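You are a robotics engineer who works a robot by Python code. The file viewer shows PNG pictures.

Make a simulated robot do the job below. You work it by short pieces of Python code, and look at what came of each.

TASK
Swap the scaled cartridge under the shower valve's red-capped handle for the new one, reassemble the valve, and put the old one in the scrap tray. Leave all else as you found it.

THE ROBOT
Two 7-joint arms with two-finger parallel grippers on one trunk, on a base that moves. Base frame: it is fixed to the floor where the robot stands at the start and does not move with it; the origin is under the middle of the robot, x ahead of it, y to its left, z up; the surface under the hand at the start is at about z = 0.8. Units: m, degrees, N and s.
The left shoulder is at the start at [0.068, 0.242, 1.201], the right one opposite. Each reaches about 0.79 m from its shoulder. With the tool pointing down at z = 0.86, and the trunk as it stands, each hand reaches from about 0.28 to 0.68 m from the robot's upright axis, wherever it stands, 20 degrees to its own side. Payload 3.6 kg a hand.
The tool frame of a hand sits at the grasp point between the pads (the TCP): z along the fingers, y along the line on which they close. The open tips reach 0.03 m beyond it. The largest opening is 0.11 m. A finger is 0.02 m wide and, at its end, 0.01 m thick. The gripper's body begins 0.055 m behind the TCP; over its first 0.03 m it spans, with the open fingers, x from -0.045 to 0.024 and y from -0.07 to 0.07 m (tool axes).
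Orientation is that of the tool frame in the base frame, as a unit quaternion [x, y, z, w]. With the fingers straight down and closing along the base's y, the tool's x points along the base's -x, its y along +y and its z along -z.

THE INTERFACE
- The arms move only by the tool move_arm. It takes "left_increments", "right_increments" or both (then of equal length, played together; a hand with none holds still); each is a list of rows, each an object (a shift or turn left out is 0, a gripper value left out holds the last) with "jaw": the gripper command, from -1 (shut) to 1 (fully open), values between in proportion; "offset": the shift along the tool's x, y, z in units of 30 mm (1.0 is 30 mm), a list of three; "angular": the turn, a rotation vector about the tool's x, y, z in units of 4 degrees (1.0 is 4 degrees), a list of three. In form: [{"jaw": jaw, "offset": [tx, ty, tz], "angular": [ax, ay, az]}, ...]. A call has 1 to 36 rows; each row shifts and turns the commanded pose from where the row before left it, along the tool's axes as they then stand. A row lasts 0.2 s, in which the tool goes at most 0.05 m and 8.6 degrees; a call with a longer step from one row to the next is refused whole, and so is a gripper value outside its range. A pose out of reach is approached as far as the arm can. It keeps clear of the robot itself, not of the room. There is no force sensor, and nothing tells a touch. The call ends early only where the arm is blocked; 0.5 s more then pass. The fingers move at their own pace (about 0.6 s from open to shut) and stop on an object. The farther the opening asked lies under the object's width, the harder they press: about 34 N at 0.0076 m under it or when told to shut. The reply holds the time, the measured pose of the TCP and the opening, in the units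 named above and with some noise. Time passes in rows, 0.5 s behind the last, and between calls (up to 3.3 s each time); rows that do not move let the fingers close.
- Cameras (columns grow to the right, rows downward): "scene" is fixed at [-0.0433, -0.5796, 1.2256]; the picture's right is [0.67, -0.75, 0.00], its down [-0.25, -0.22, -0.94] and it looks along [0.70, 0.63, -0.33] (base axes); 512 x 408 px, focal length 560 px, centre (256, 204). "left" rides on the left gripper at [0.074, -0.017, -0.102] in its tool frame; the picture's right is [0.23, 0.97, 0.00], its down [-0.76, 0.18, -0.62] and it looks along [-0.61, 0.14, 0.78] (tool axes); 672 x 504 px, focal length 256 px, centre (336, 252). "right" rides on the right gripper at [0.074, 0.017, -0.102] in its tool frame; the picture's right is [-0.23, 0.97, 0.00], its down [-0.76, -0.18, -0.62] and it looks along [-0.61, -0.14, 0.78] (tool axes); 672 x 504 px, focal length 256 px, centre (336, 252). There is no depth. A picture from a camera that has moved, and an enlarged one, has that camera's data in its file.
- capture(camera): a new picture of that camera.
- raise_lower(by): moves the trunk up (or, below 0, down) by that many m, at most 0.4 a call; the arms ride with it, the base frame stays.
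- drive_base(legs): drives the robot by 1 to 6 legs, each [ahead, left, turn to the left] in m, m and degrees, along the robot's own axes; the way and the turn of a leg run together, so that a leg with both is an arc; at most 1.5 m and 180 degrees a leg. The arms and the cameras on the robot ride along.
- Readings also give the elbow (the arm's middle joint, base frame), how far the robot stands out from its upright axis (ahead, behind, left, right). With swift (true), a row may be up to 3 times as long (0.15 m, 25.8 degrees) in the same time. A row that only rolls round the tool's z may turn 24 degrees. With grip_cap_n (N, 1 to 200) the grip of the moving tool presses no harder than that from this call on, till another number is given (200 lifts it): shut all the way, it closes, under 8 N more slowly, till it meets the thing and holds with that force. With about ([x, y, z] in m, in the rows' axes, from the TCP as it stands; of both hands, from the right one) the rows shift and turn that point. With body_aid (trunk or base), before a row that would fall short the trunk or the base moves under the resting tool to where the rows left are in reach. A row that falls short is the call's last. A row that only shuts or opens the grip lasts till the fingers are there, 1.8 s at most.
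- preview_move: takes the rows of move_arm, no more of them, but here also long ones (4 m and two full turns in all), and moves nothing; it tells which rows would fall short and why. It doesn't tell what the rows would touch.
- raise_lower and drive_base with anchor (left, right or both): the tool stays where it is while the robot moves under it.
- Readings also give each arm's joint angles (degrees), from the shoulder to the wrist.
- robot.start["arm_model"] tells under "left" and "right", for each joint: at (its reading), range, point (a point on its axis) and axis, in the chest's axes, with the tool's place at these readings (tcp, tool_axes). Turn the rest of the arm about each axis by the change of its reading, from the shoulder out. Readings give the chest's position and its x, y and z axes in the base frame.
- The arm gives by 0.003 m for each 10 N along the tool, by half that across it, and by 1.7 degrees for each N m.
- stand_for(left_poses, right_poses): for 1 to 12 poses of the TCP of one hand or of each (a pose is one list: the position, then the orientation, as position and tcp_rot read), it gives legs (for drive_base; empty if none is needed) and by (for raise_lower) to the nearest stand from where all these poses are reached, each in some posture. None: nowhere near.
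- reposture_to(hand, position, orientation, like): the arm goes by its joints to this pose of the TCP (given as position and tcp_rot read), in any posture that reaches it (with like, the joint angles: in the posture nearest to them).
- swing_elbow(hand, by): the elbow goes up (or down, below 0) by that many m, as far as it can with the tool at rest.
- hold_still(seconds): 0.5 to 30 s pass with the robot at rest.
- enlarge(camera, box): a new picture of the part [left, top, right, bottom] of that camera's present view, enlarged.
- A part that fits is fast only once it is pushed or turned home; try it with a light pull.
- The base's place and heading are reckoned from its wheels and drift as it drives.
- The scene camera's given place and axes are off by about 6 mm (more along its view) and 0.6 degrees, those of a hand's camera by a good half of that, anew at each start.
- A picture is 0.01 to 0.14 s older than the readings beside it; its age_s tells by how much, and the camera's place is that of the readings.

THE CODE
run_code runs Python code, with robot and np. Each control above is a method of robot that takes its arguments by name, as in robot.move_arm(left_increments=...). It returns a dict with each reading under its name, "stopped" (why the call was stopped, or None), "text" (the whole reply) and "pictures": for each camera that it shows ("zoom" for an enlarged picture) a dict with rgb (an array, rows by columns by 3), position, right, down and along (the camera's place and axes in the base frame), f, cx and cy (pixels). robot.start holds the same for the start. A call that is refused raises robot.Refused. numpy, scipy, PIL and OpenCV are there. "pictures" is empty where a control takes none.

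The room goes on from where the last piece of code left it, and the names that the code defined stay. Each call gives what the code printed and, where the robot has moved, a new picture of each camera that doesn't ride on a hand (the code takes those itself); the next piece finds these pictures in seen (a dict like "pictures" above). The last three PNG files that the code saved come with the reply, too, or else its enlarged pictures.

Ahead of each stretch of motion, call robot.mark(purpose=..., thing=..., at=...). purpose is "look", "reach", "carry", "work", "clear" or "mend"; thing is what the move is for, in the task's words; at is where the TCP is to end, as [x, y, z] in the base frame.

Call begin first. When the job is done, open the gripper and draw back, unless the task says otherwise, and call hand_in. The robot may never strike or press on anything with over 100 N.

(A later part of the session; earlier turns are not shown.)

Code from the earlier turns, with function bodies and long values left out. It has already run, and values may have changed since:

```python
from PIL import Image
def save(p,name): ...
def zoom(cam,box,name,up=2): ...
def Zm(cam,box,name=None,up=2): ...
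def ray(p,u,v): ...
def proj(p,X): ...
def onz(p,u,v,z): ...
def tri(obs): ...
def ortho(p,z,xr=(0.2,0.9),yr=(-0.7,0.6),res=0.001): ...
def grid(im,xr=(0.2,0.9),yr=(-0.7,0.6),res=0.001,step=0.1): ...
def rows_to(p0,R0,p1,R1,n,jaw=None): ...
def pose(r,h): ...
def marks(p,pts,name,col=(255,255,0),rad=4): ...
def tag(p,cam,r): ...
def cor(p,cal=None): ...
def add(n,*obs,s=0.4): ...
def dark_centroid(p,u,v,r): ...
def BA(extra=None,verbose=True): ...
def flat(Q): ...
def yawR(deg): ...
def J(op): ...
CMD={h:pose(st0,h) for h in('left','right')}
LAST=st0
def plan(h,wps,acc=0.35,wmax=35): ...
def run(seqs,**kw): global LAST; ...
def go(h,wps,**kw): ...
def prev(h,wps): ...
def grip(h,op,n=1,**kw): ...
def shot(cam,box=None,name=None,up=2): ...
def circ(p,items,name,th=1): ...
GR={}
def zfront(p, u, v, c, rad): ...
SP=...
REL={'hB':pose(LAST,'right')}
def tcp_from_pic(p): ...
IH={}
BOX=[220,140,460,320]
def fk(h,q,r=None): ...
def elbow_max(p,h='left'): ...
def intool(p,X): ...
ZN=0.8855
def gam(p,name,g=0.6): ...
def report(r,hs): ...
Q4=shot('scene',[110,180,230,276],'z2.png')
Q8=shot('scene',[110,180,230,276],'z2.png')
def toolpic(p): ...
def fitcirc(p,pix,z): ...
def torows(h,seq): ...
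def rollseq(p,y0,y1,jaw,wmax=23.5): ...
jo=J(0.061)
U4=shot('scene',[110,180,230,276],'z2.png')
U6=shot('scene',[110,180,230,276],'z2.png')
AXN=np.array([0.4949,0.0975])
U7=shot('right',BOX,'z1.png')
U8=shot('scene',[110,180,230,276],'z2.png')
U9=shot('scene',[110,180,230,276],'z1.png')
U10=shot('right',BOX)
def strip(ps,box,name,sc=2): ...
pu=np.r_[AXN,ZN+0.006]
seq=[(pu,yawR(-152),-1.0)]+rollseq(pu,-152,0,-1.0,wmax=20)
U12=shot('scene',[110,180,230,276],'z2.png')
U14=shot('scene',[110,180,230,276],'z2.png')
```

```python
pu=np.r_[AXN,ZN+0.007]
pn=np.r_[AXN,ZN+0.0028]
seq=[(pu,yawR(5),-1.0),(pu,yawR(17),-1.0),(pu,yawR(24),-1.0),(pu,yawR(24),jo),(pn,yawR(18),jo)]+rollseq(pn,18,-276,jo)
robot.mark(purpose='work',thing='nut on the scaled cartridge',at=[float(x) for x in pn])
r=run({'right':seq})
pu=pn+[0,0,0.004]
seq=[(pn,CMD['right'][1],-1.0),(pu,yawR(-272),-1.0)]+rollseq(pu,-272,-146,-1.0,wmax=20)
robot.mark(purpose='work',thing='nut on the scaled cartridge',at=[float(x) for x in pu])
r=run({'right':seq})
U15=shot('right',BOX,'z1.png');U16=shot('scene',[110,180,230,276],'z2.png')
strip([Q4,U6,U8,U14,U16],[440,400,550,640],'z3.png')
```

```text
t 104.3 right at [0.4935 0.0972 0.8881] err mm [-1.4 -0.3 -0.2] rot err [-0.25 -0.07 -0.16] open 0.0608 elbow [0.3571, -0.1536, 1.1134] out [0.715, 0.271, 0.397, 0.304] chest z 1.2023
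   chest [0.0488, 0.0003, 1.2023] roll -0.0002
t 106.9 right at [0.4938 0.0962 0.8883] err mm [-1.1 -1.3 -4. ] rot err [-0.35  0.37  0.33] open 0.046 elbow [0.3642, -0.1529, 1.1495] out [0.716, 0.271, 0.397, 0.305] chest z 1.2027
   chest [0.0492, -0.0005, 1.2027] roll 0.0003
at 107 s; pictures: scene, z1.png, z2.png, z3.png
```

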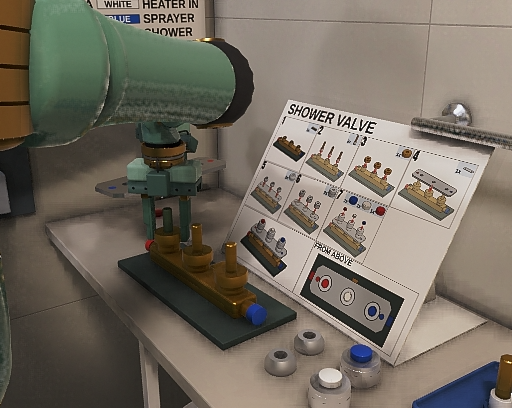

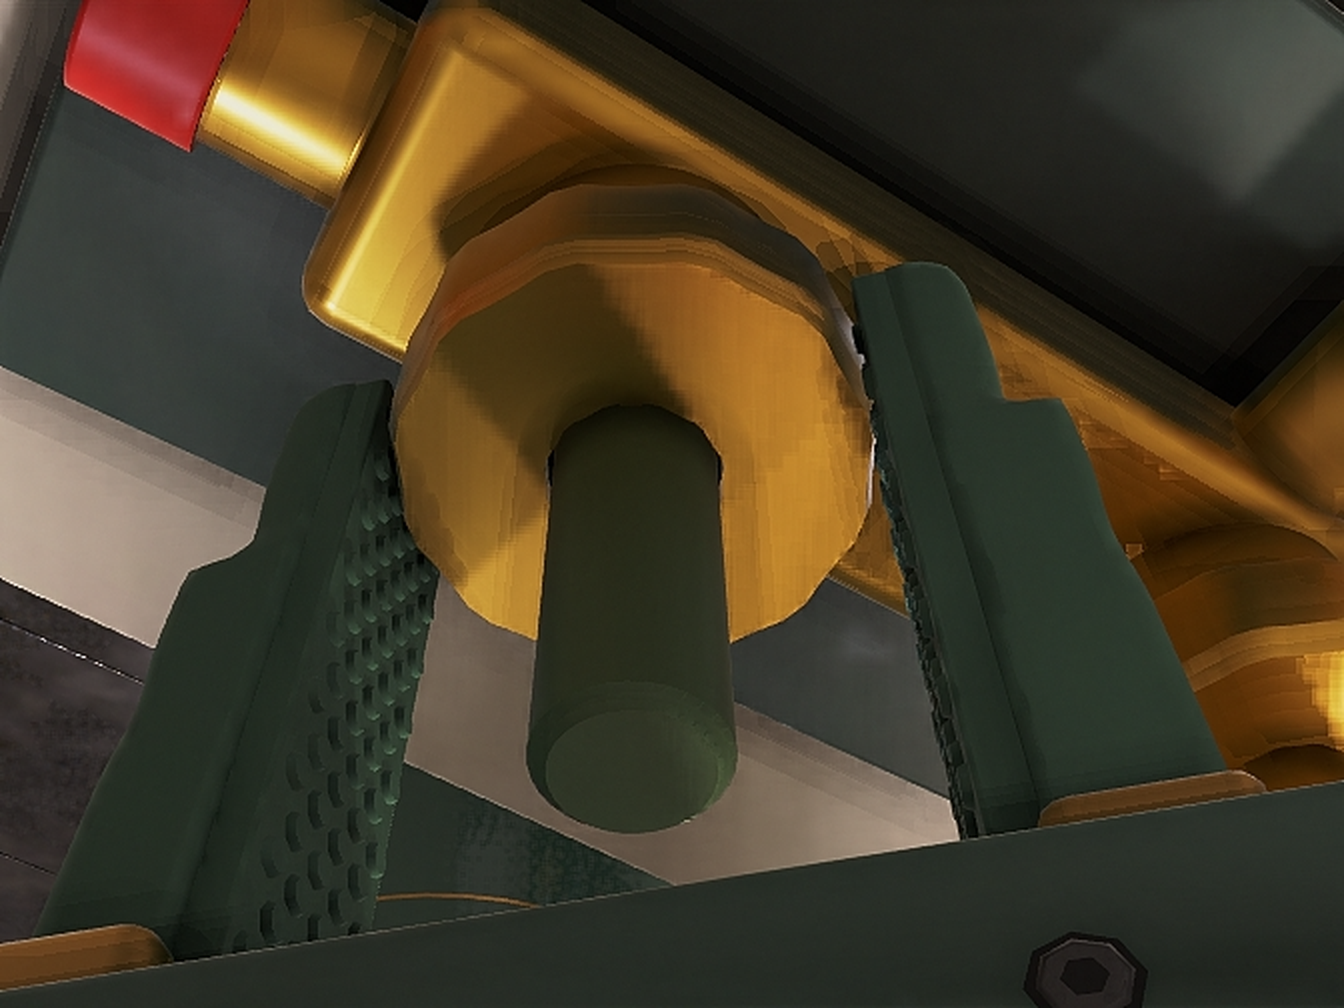

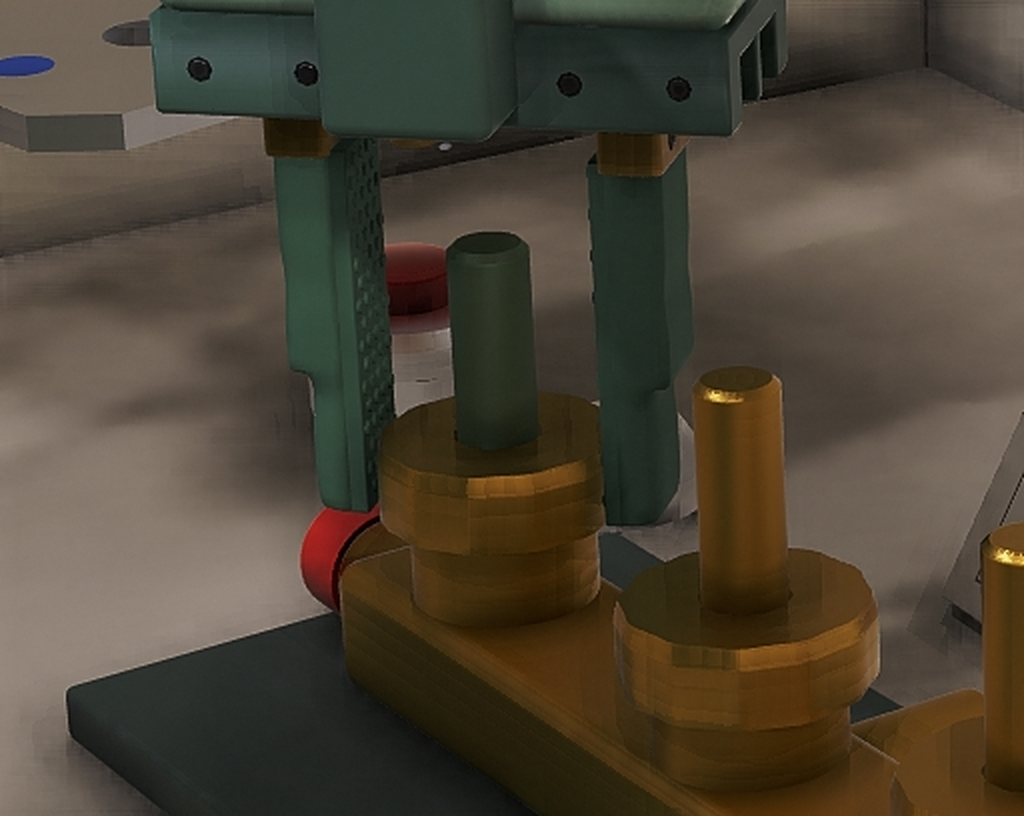

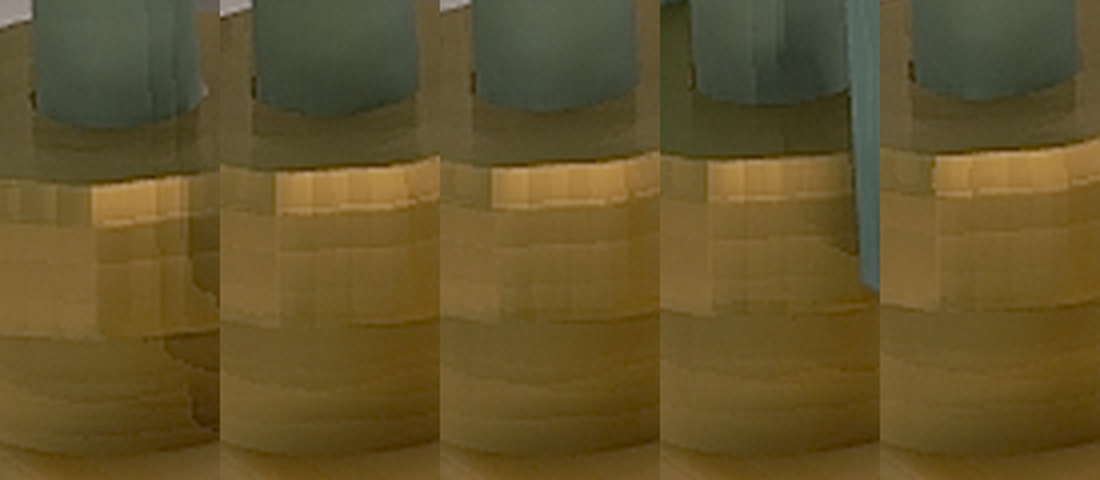

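```python
pu=np.r_[AXN,ZN+0.008]
seq=[(pu,yawR(-142),-1.0)]+rollseq(pu,-142,24,-1.0,wmax=20)
r=run({'right':seq})
U17=shot('right',BOX,'z1.png');U18=shot('scene',[110,180,230,276],'z2.png')
strip([Q4,U6,U14,U16,U18],[440,400,550,640],'z3.png')
```

```text
t 109.4 right at [0.494  0.0965 0.8906] err mm [-0.9 -1.  -2.9] rot err [-0.11 -0.02  0.01] open 0.046 elbow [0.3651, -0.1459, 1.1746] out [0.716, 0.271, 0.398, 0.306] chest z 1.2006
   chest [0.0505, -0.0005, 1.2006] roll 0.0
at 109 s; pictures: scene, z1.png, z2.png, z3.png
```

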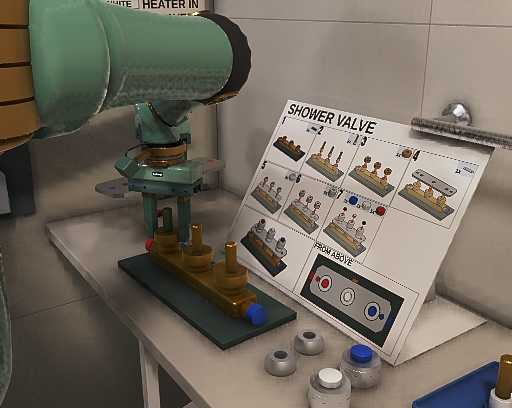

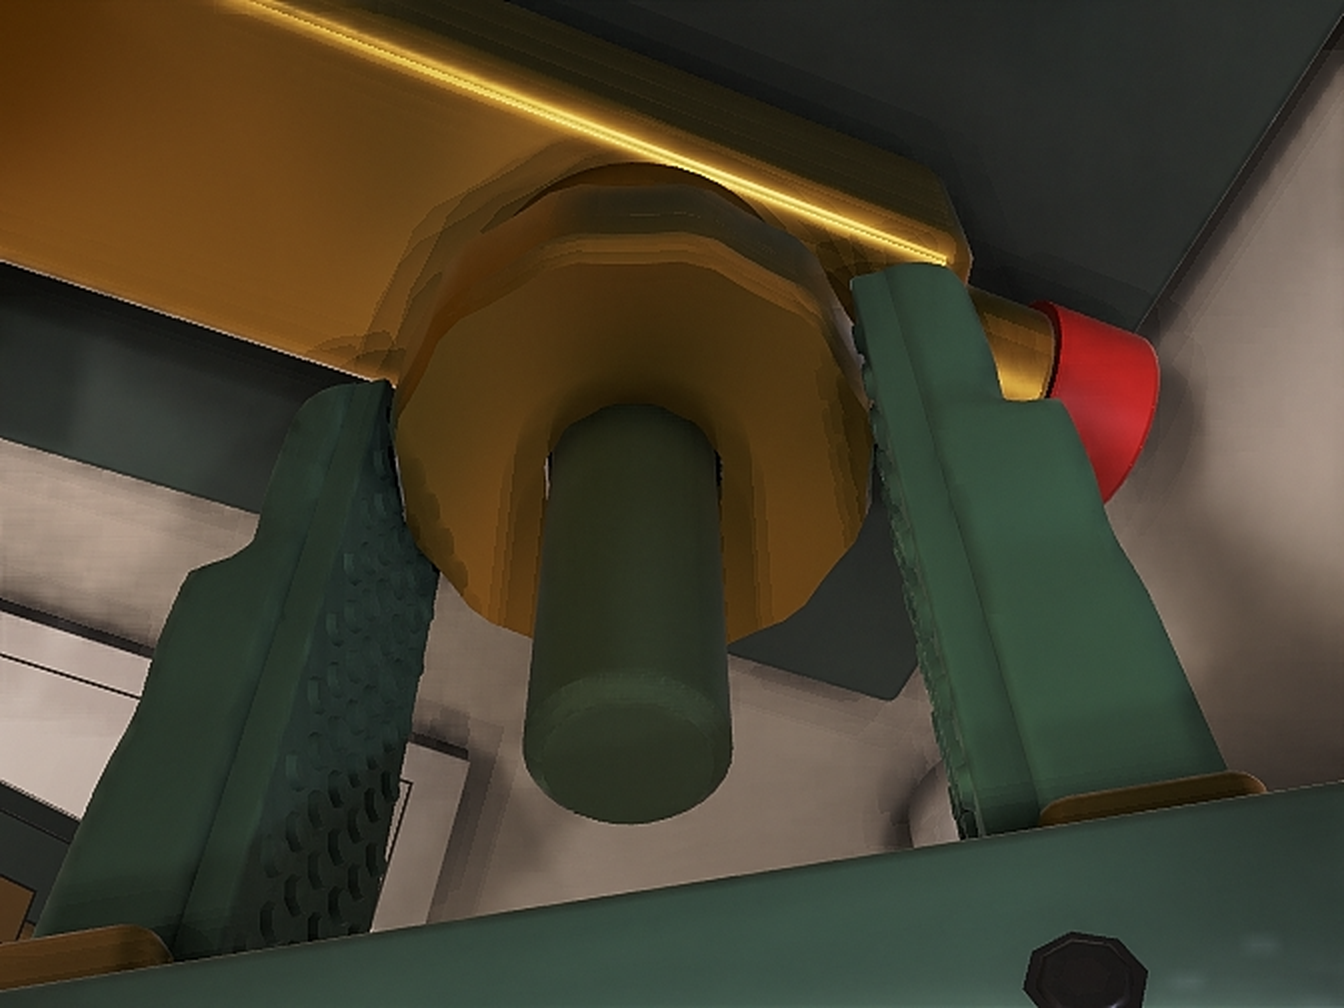

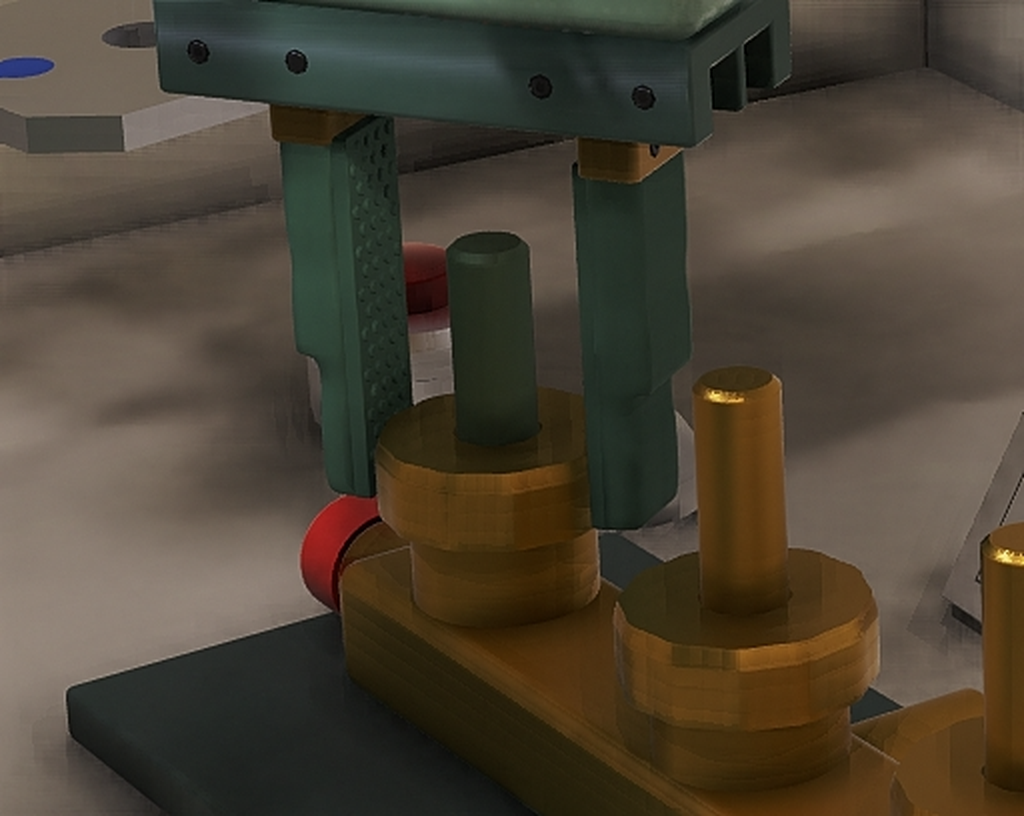

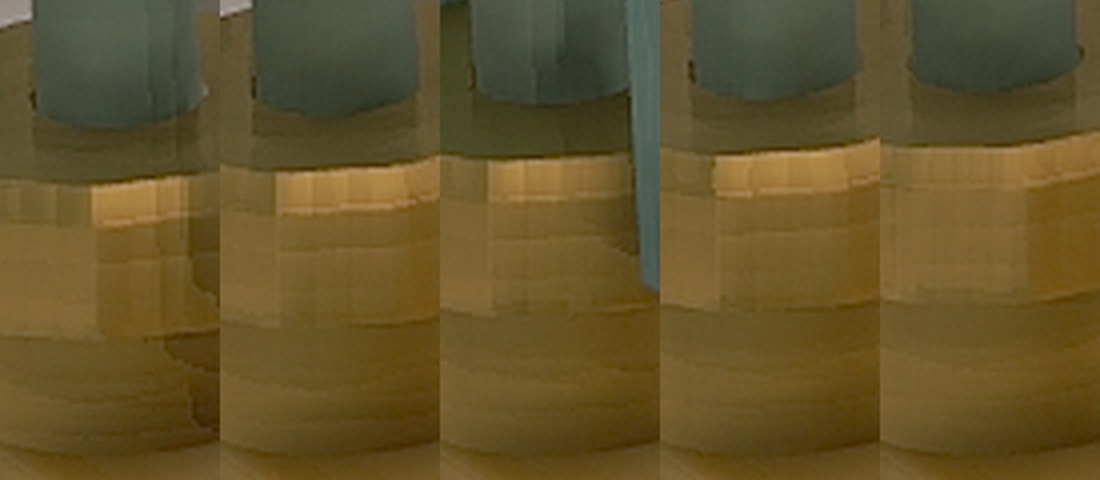

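```python
pn=np.r_[AXN,ZN+0.0038]
seq=[(CMD['right'][0],CMD['right'][1],jo),(pn,yawR(18),jo)]+rollseq(pn,18,-276,jo)
robot.mark(purpose='work',thing='nut on the scaled cartridge',at=[float(x) for x in pn])
r=run({'right':seq})
pu=pn+[0,0,0.005]
seq=[(pn,CMD['right'][1],-1.0),(pu,yawR(-272),-1.0)]+rollseq(pu,-272,0,-1.0,wmax=22)
robot.mark(purpose='work',thing='nut on the scaled cartridge',at=[float(x) for x in pu])
r=run({'right':seq})
U19=shot('right',BOX,'z1.png');U20=shot('scene',[110,180,230,276],'z2.png')
strip([Q4,U6,U14,U18,U20],[440,400,550,640],'z3.png')
```

```text
t 113.4 right at [0.4936 0.0969 0.8903] err mm [-1.3 -0.6  1. ] rot err [ 0.16 -0.01 -0.16] open 0.061 elbow [0.3582, -0.1585, 1.1126] out [0.715, 0.271, 0.396, 0.304] chest z 1.2037
   chest [0.0485, 0.0005, 1.2037] roll -0.0002
t 117.2 right at [0.4938 0.0967 0.8904] err mm [-1.1 -0.8 -3.9] rot err [-0.11 -0.11  0.11] open 0.046 elbow [0.3654, -0.1455, 1.1749] out [0.716, 0.271, 0.397, 0.306] chest z 1.2017
   chest [0.0489, -0.0005, 1.2017] roll 0.0002
at 117 s; pictures: scene, z1.png, z2.png, z3.png
```

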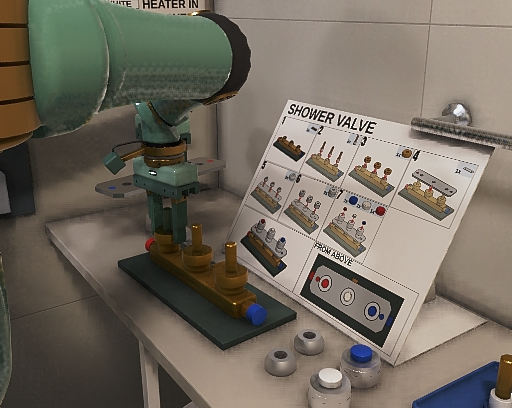

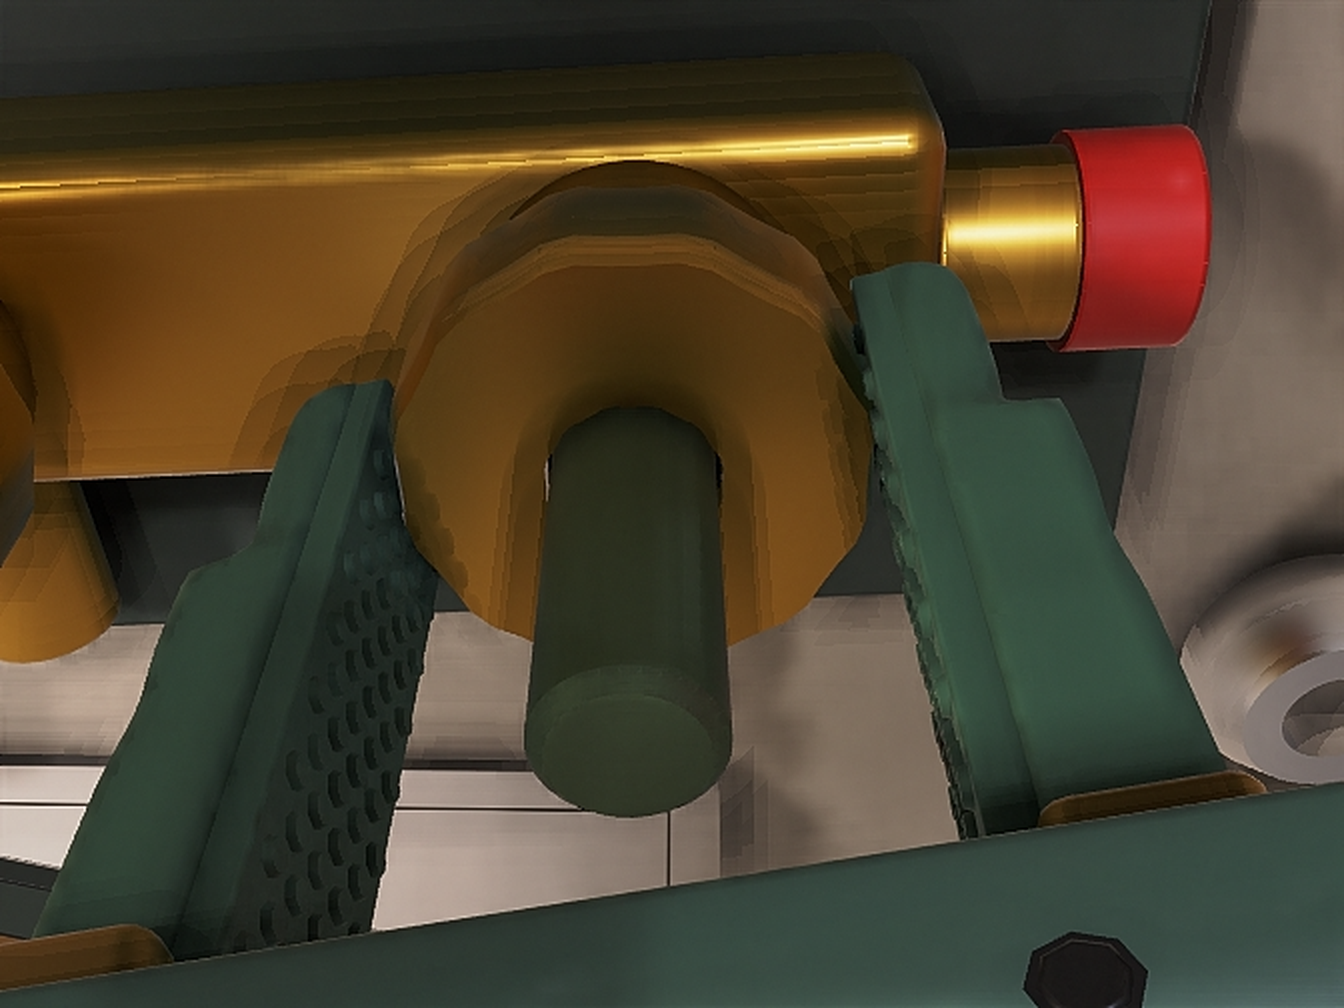

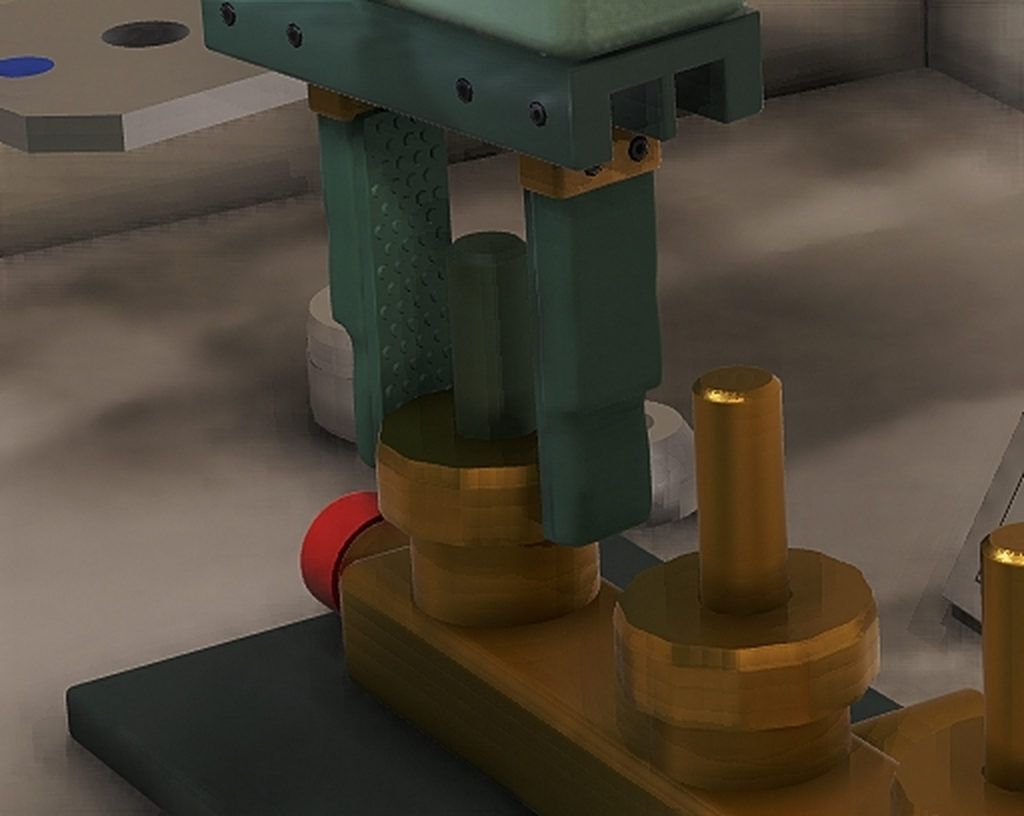

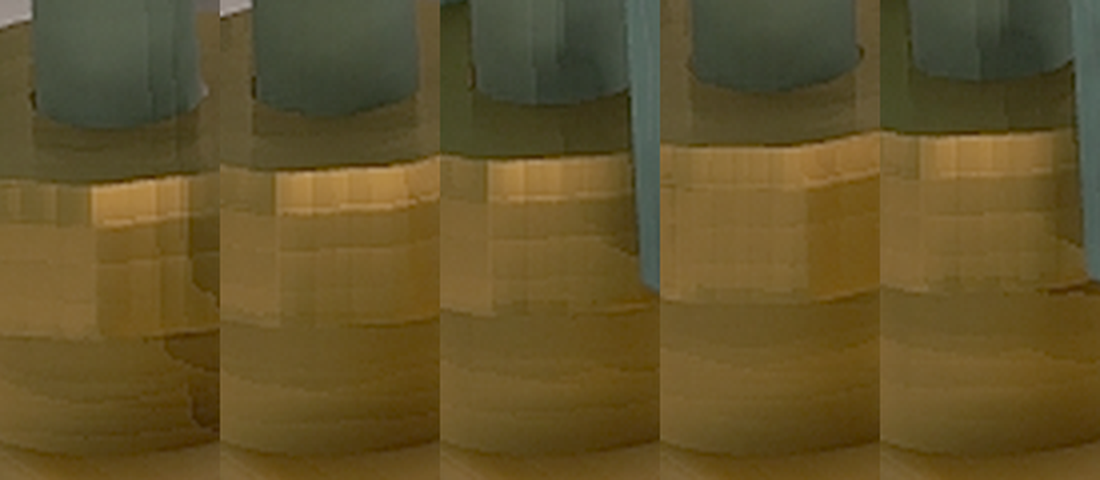

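```python
pu=CMD['right'][0]
pn=np.r_[AXN,ZN+0.005]
seq=[(pu,yawR(8),-1.0),(pu,yawR(19),-1.0),(pu,yawR(24),-1.0),(pu,yawR(24),jo),(pn,yawR(18),jo)]+rollseq(pn,18,-276,jo)
robot.mark(purpose='work',thing='nut on the scaled cartridge',at=[float(x) for x in pn])
r=run({'right':seq})
pu=pn+[0,0,0.005]
seq=[(pn,CMD['right'][1],-1.0),(pu,yawR(-272),-1.0)]+rollseq(pu,-272,0,-1.0,wmax=22)
robot.mark(purpose='work',thing='nut on the scaled cartridge',at=[float(x) for x in pu])
r=run({'right':seq})
U21=shot('right',BOX);U22=shot('scene',[110,180,230,276],'z2.png')
strip([Q4,U14,U18,U20,U22],[440,400,550,640],'z3.png')
```

```text
t 121.8 right at [0.4936 0.099  0.8911] err mm [-1.3  1.5  0.6] rot err [-0.08  0.09 -0.32] open 0.0612 elbow [0.3577, -0.1554, 1.1154] out [0.715, 0.271, 0.397, 0.304] chest z 1.2052
   chest [0.0487, 0.0009, 1.2052] roll -0.0002
t 125.6 right at [0.4934 0.0981 0.8965] err mm [-1.5  0.6  1. ] rot err [-0.11  0.    0.11] open 0.0459 elbow [0.3649, -0.1467, 1.1754] out [0.715, 0.271, 0.397, 0.306] chest z 1.2016
   chest [0.0494, 0.001, 1.2016] roll 0.0001
at 126 s; pictures: scene, z2.png, z3.png
```

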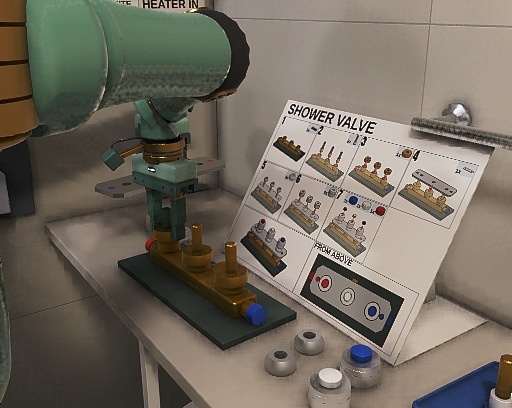

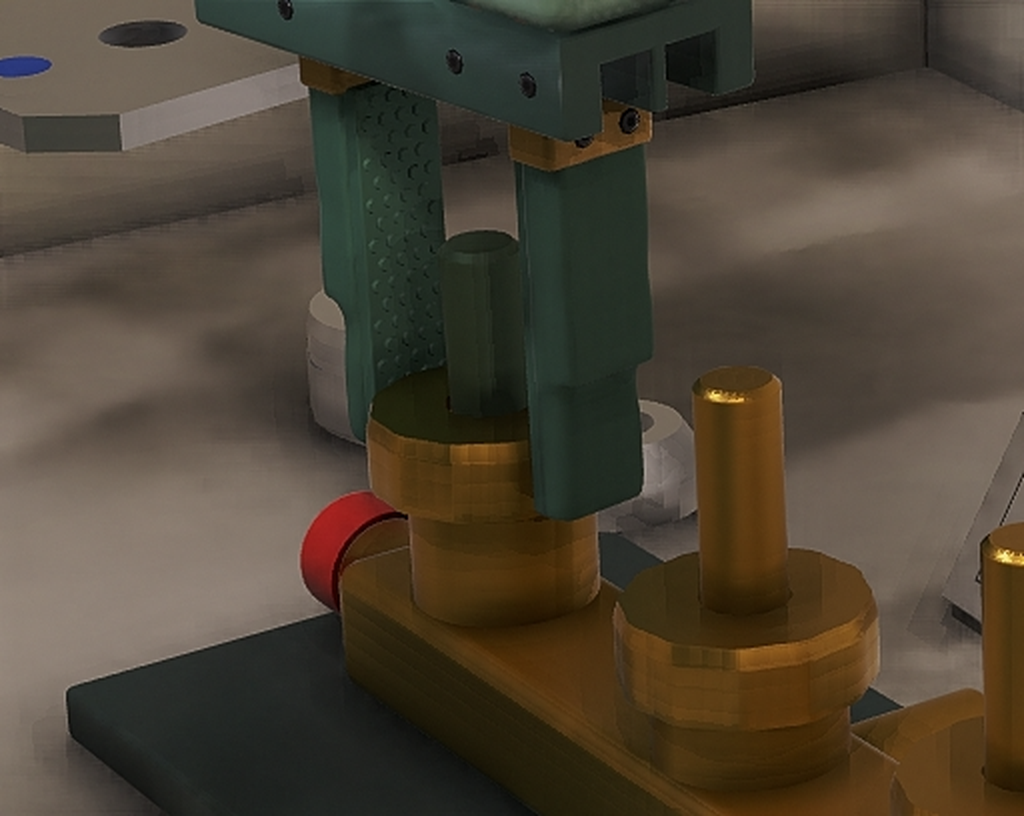

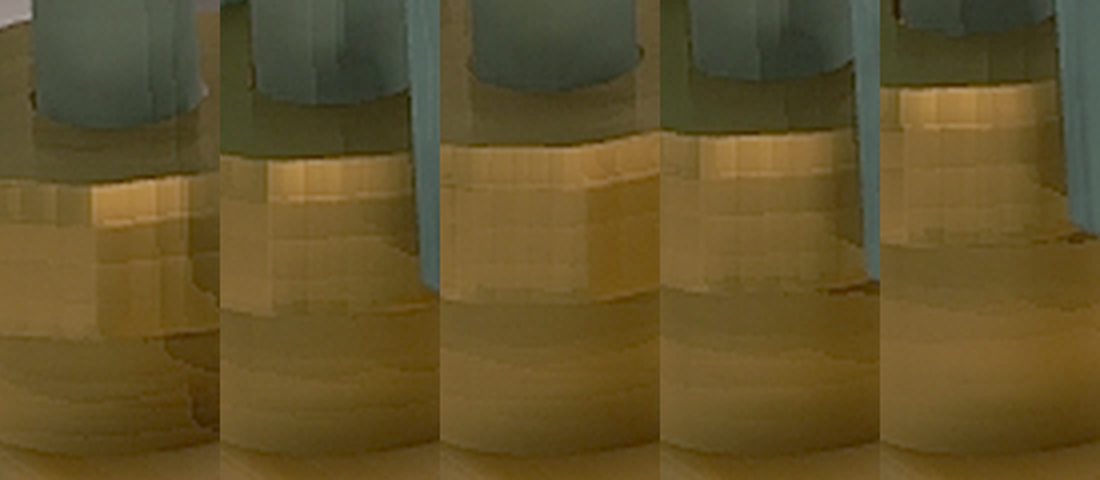

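```python
AXC=np.array([0.4957,0.0969])
IH['nut']=shot('right',BOX)
robot.mark(purpose='carry',thing='nut from the scaled cartridge',at=[*map(float,SP['nut']),0.832])
w=[dict(p=[*AXC,0.902],v=0.03),dict(p=[*AXC,0.953],v=0.06),dict(p=[*AXC,0.977],v=0.1,b=0.022),dict(p=[*SP['nut'],0.962],b=0.05),dict(p=[*SP['nut'],0.847],v=0.15),dict(p=[*SP['nut'],0.832],v=0.03)]
r=go('right',w)
REL['nut']=pose(LAST,'right');V1=shot('right',BOX,'z1.png');V2=shot('scene',[110,180,230,276],'z2.png')
```

```text
t 130.4 right at [ 0.3483 -0.2149  0.8318] err mm [-1.7  0.1 -0.2] rot err [-0.11  0.23  0.  ] open 0.0459 elbow [0.2981, -0.4568, 1.1758] out [0.715, 0.271, 0.397, 0.528] chest z 1.2014
   chest [0.0494, 0.0009, 1.2014] roll 0.0001
at 130 s; pictures: scene, z1.png, z2.png
```

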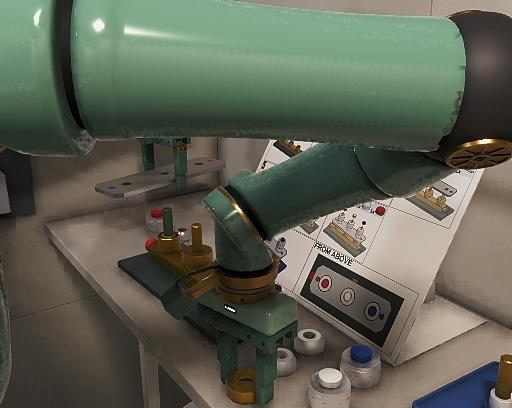

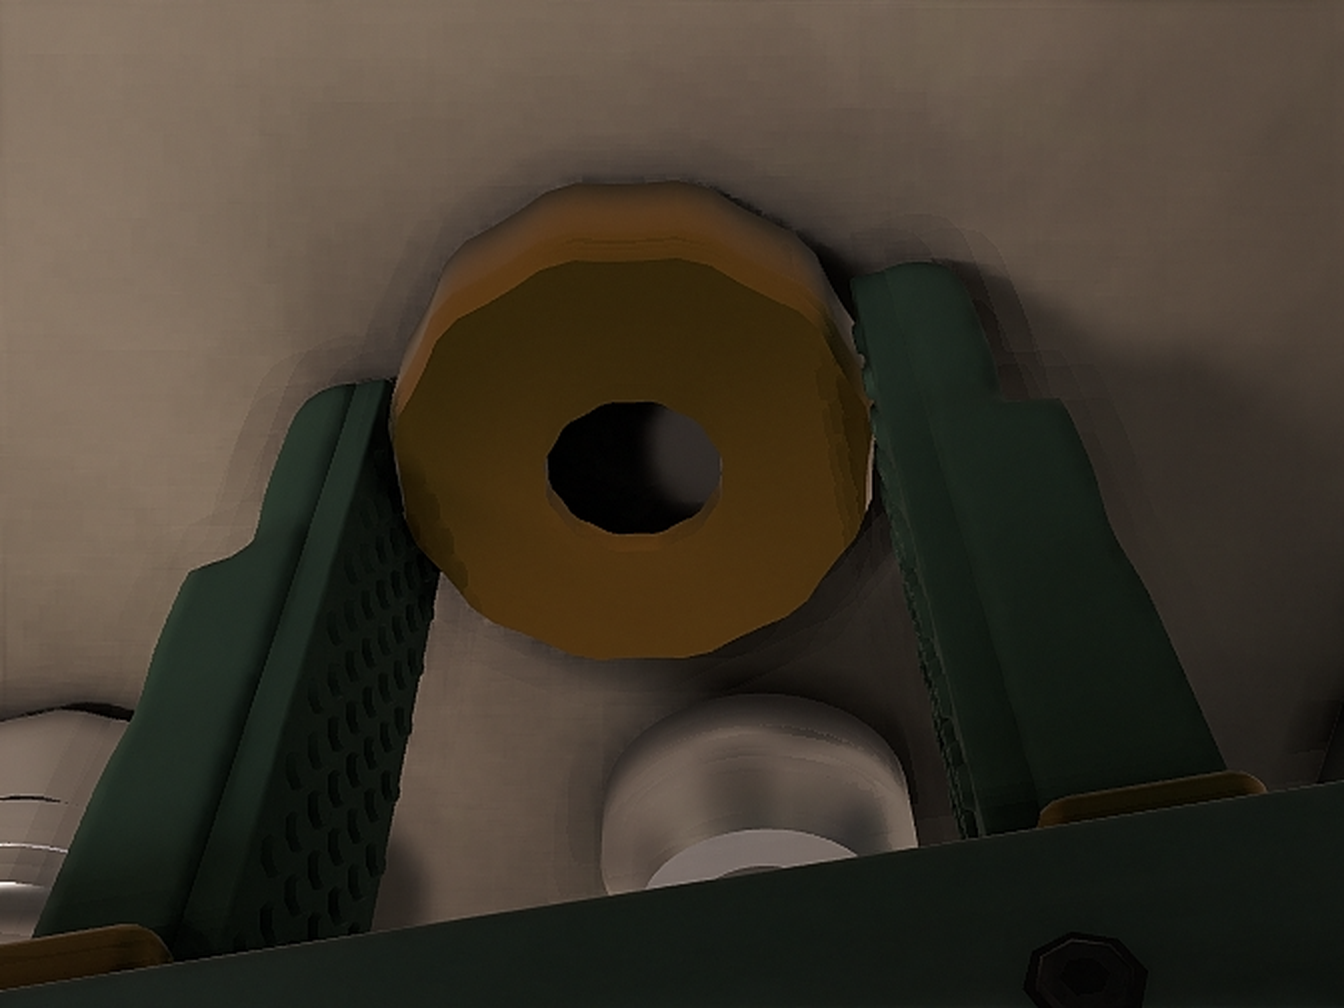

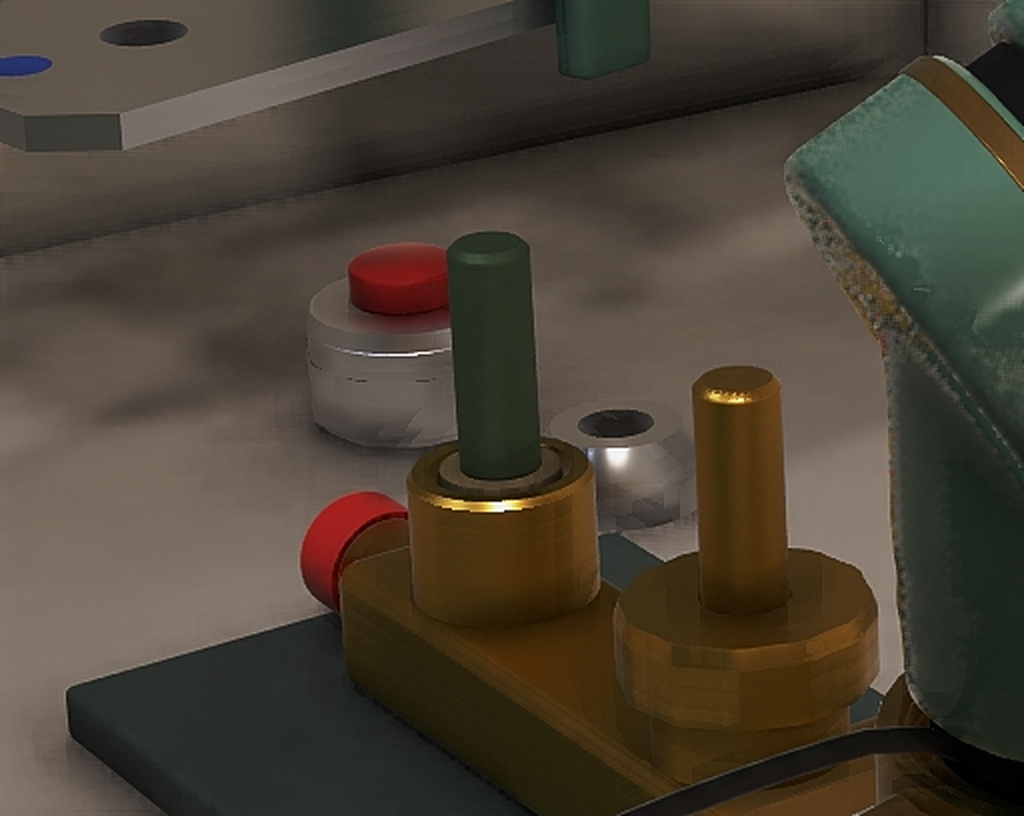

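```python
robot.mark(purpose='clear',thing='nut from the scaled cartridge',at=[*map(float,SP['nut']),0.87])
r=grip('right',0.062)
V3=shot('right',BOX,'z3.png')
ZC=0.910
robot.mark(purpose='reach',thing='scaled cartridge',at=[*map(float,AXC),ZC])
w=[dict(p=[*SP['nut'],0.868],v=0.15),dict(p=[*SP['nut'],0.965],b=0.07,op=0.052),dict(p=[*AXC,0.975],op=0.038,b=0.025),dict(p=[*AXC,ZC],v=0.07,op=0.036)]
r=go('right',w)
V4=shot('right',BOX,'z1.png');V5=shot('scene',[110,180,230,276],'z2.png')
```

```text
t 131.0 right at [ 0.3488 -0.2145  0.8318] err mm [-1.2  0.5 -0.2] rot err [-0.11  0.23  0.  ] open 0.0622 elbow [0.2981, -0.4568, 1.1758] out [0.715, 0.271, 0.397, 0.528] chest z 1.2014
   chest [0.0494, 0.001, 1.2014] roll 0.0001
t 135.3 right at [0.4951 0.096  0.9095] err mm [-0.6 -0.9 -0.5] rot err [ 0.11  0.   -0.11] open 0.037 elbow [0.3685, -0.1458, 1.188] out [0.715, 0.271, 0.397, 0.305] chest z 1.2014
   chest [0.0494, 0.0012, 1.2014] roll -0.0001
at 135 s; pictures: scene, z3.png, z1.png, z2.png
```

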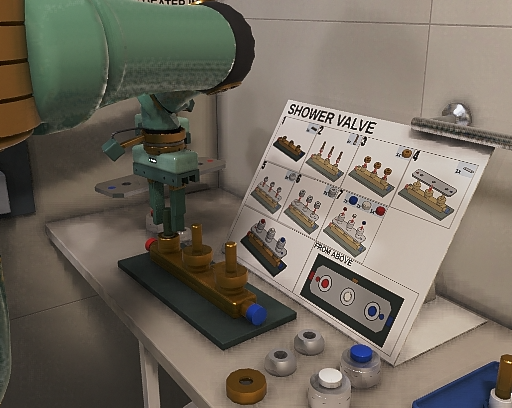

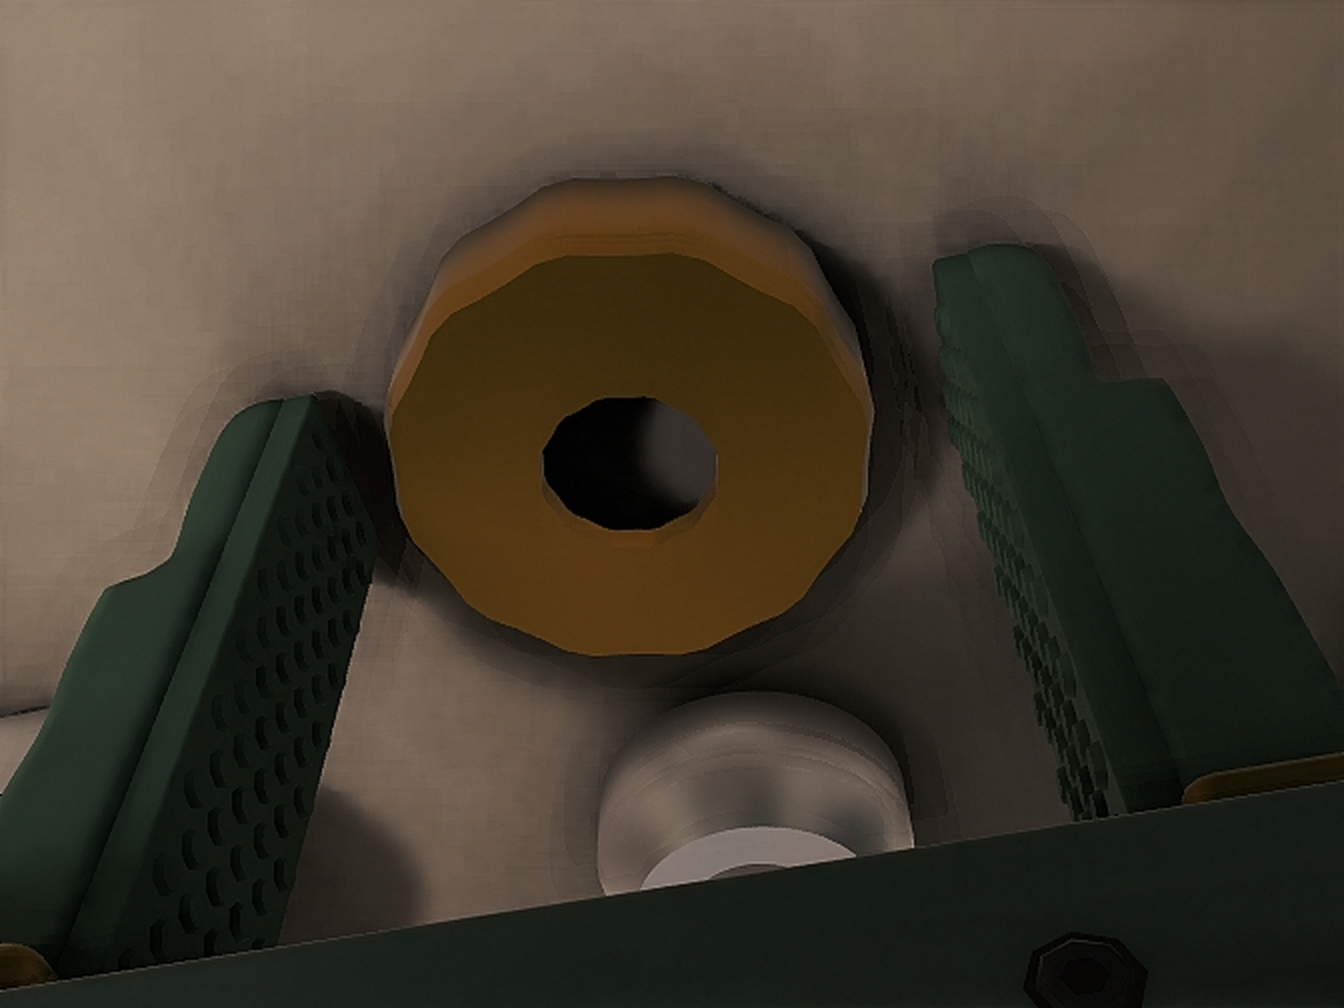

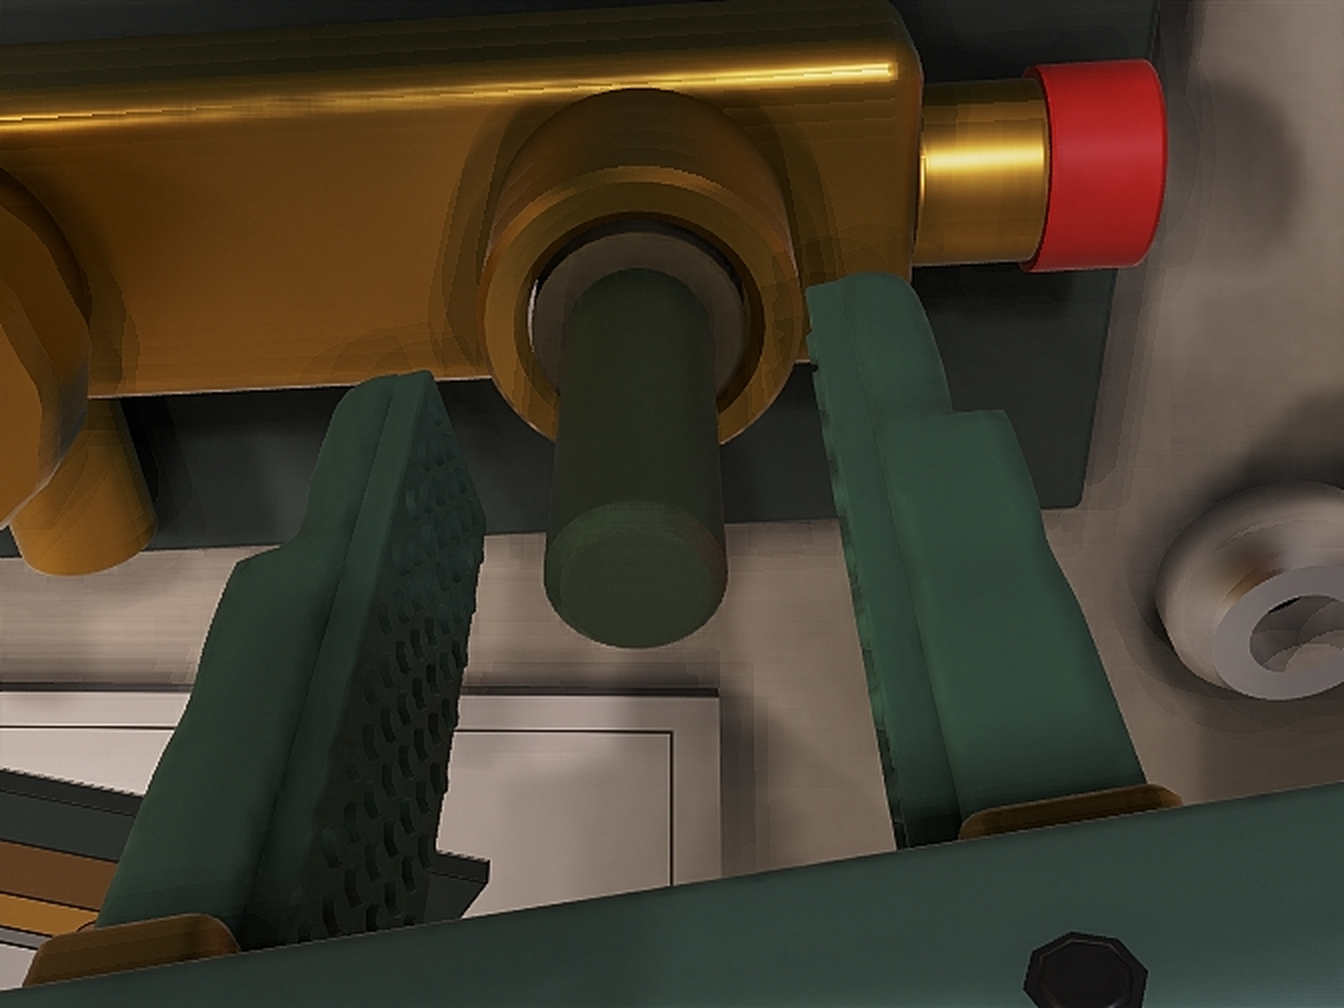

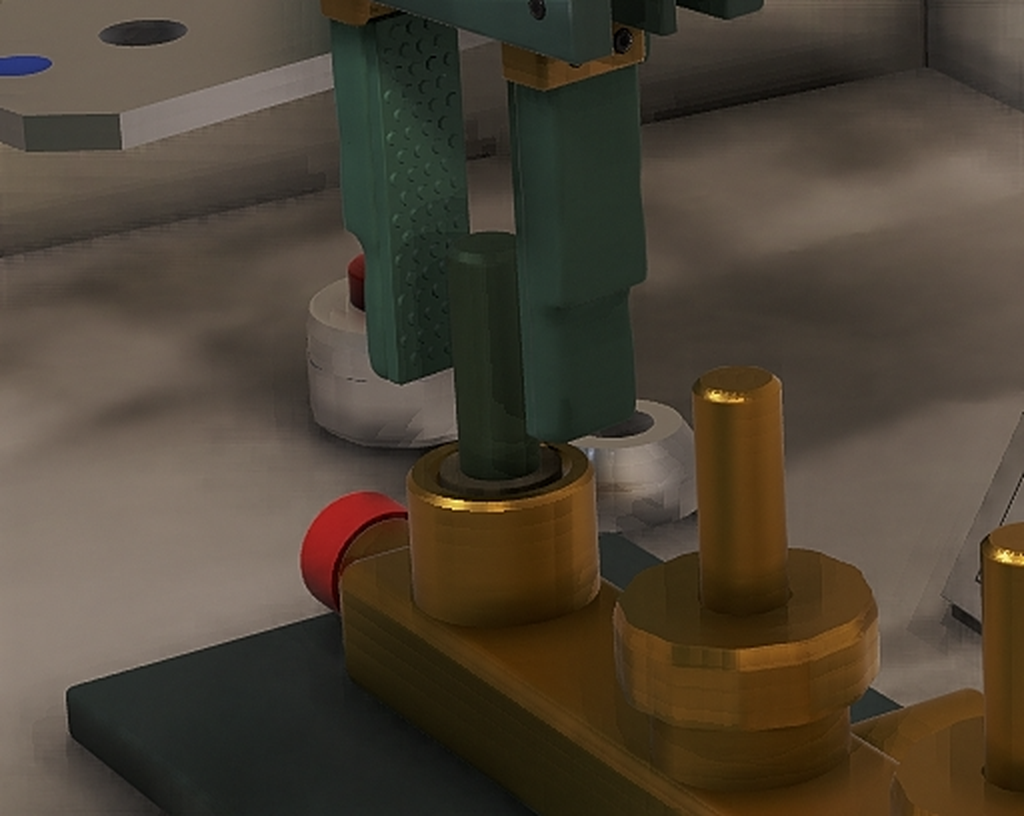

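```python
r=grip('right',0.0)
GR['old']=pose(LAST,'right');IH['old']=shot('right',BOX,'z3.png');V6=shot('scene',[110,180,230,276])
robot.mark(purpose='work',thing='scaled cartridge',at=[*map(float,AXC),ZC+0.007])
r=go('right',[dict(p=[*AXC,ZC+0.007],v=0.02)])
V7=shot('right',BOX,'z1.png');V8=shot('scene',[110,180,230,276],'z2.png')
```

```text
t 135.8 right at [0.4951 0.0968 0.9099] err mm [-0.6 -0.1 -0.1] rot err [ 0.    0.11 -0.11] open 0.0151 elbow [0.3685, -0.1458, 1.188] out [0.715, 0.271, 0.397, 0.305] chest z 1.2014
   chest [0.0495, 0.0012, 1.2014] roll -0.0001
t 136.7 right at [0.4955 0.0976 0.9175] err mm [-0.2  0.7  0.5] rot err [ 0.11  0.   -0.11] open 0.0151 elbow [0.3677, -0.1519, 1.1901] out [0.715, 0.271, 0.397, 0.305] chest z 1.2014
   chest [0.0495, 0.0012, 1.2014] roll -0.0001
at 137 s; pictures: scene, z3.png, z1.png, z2.png
```

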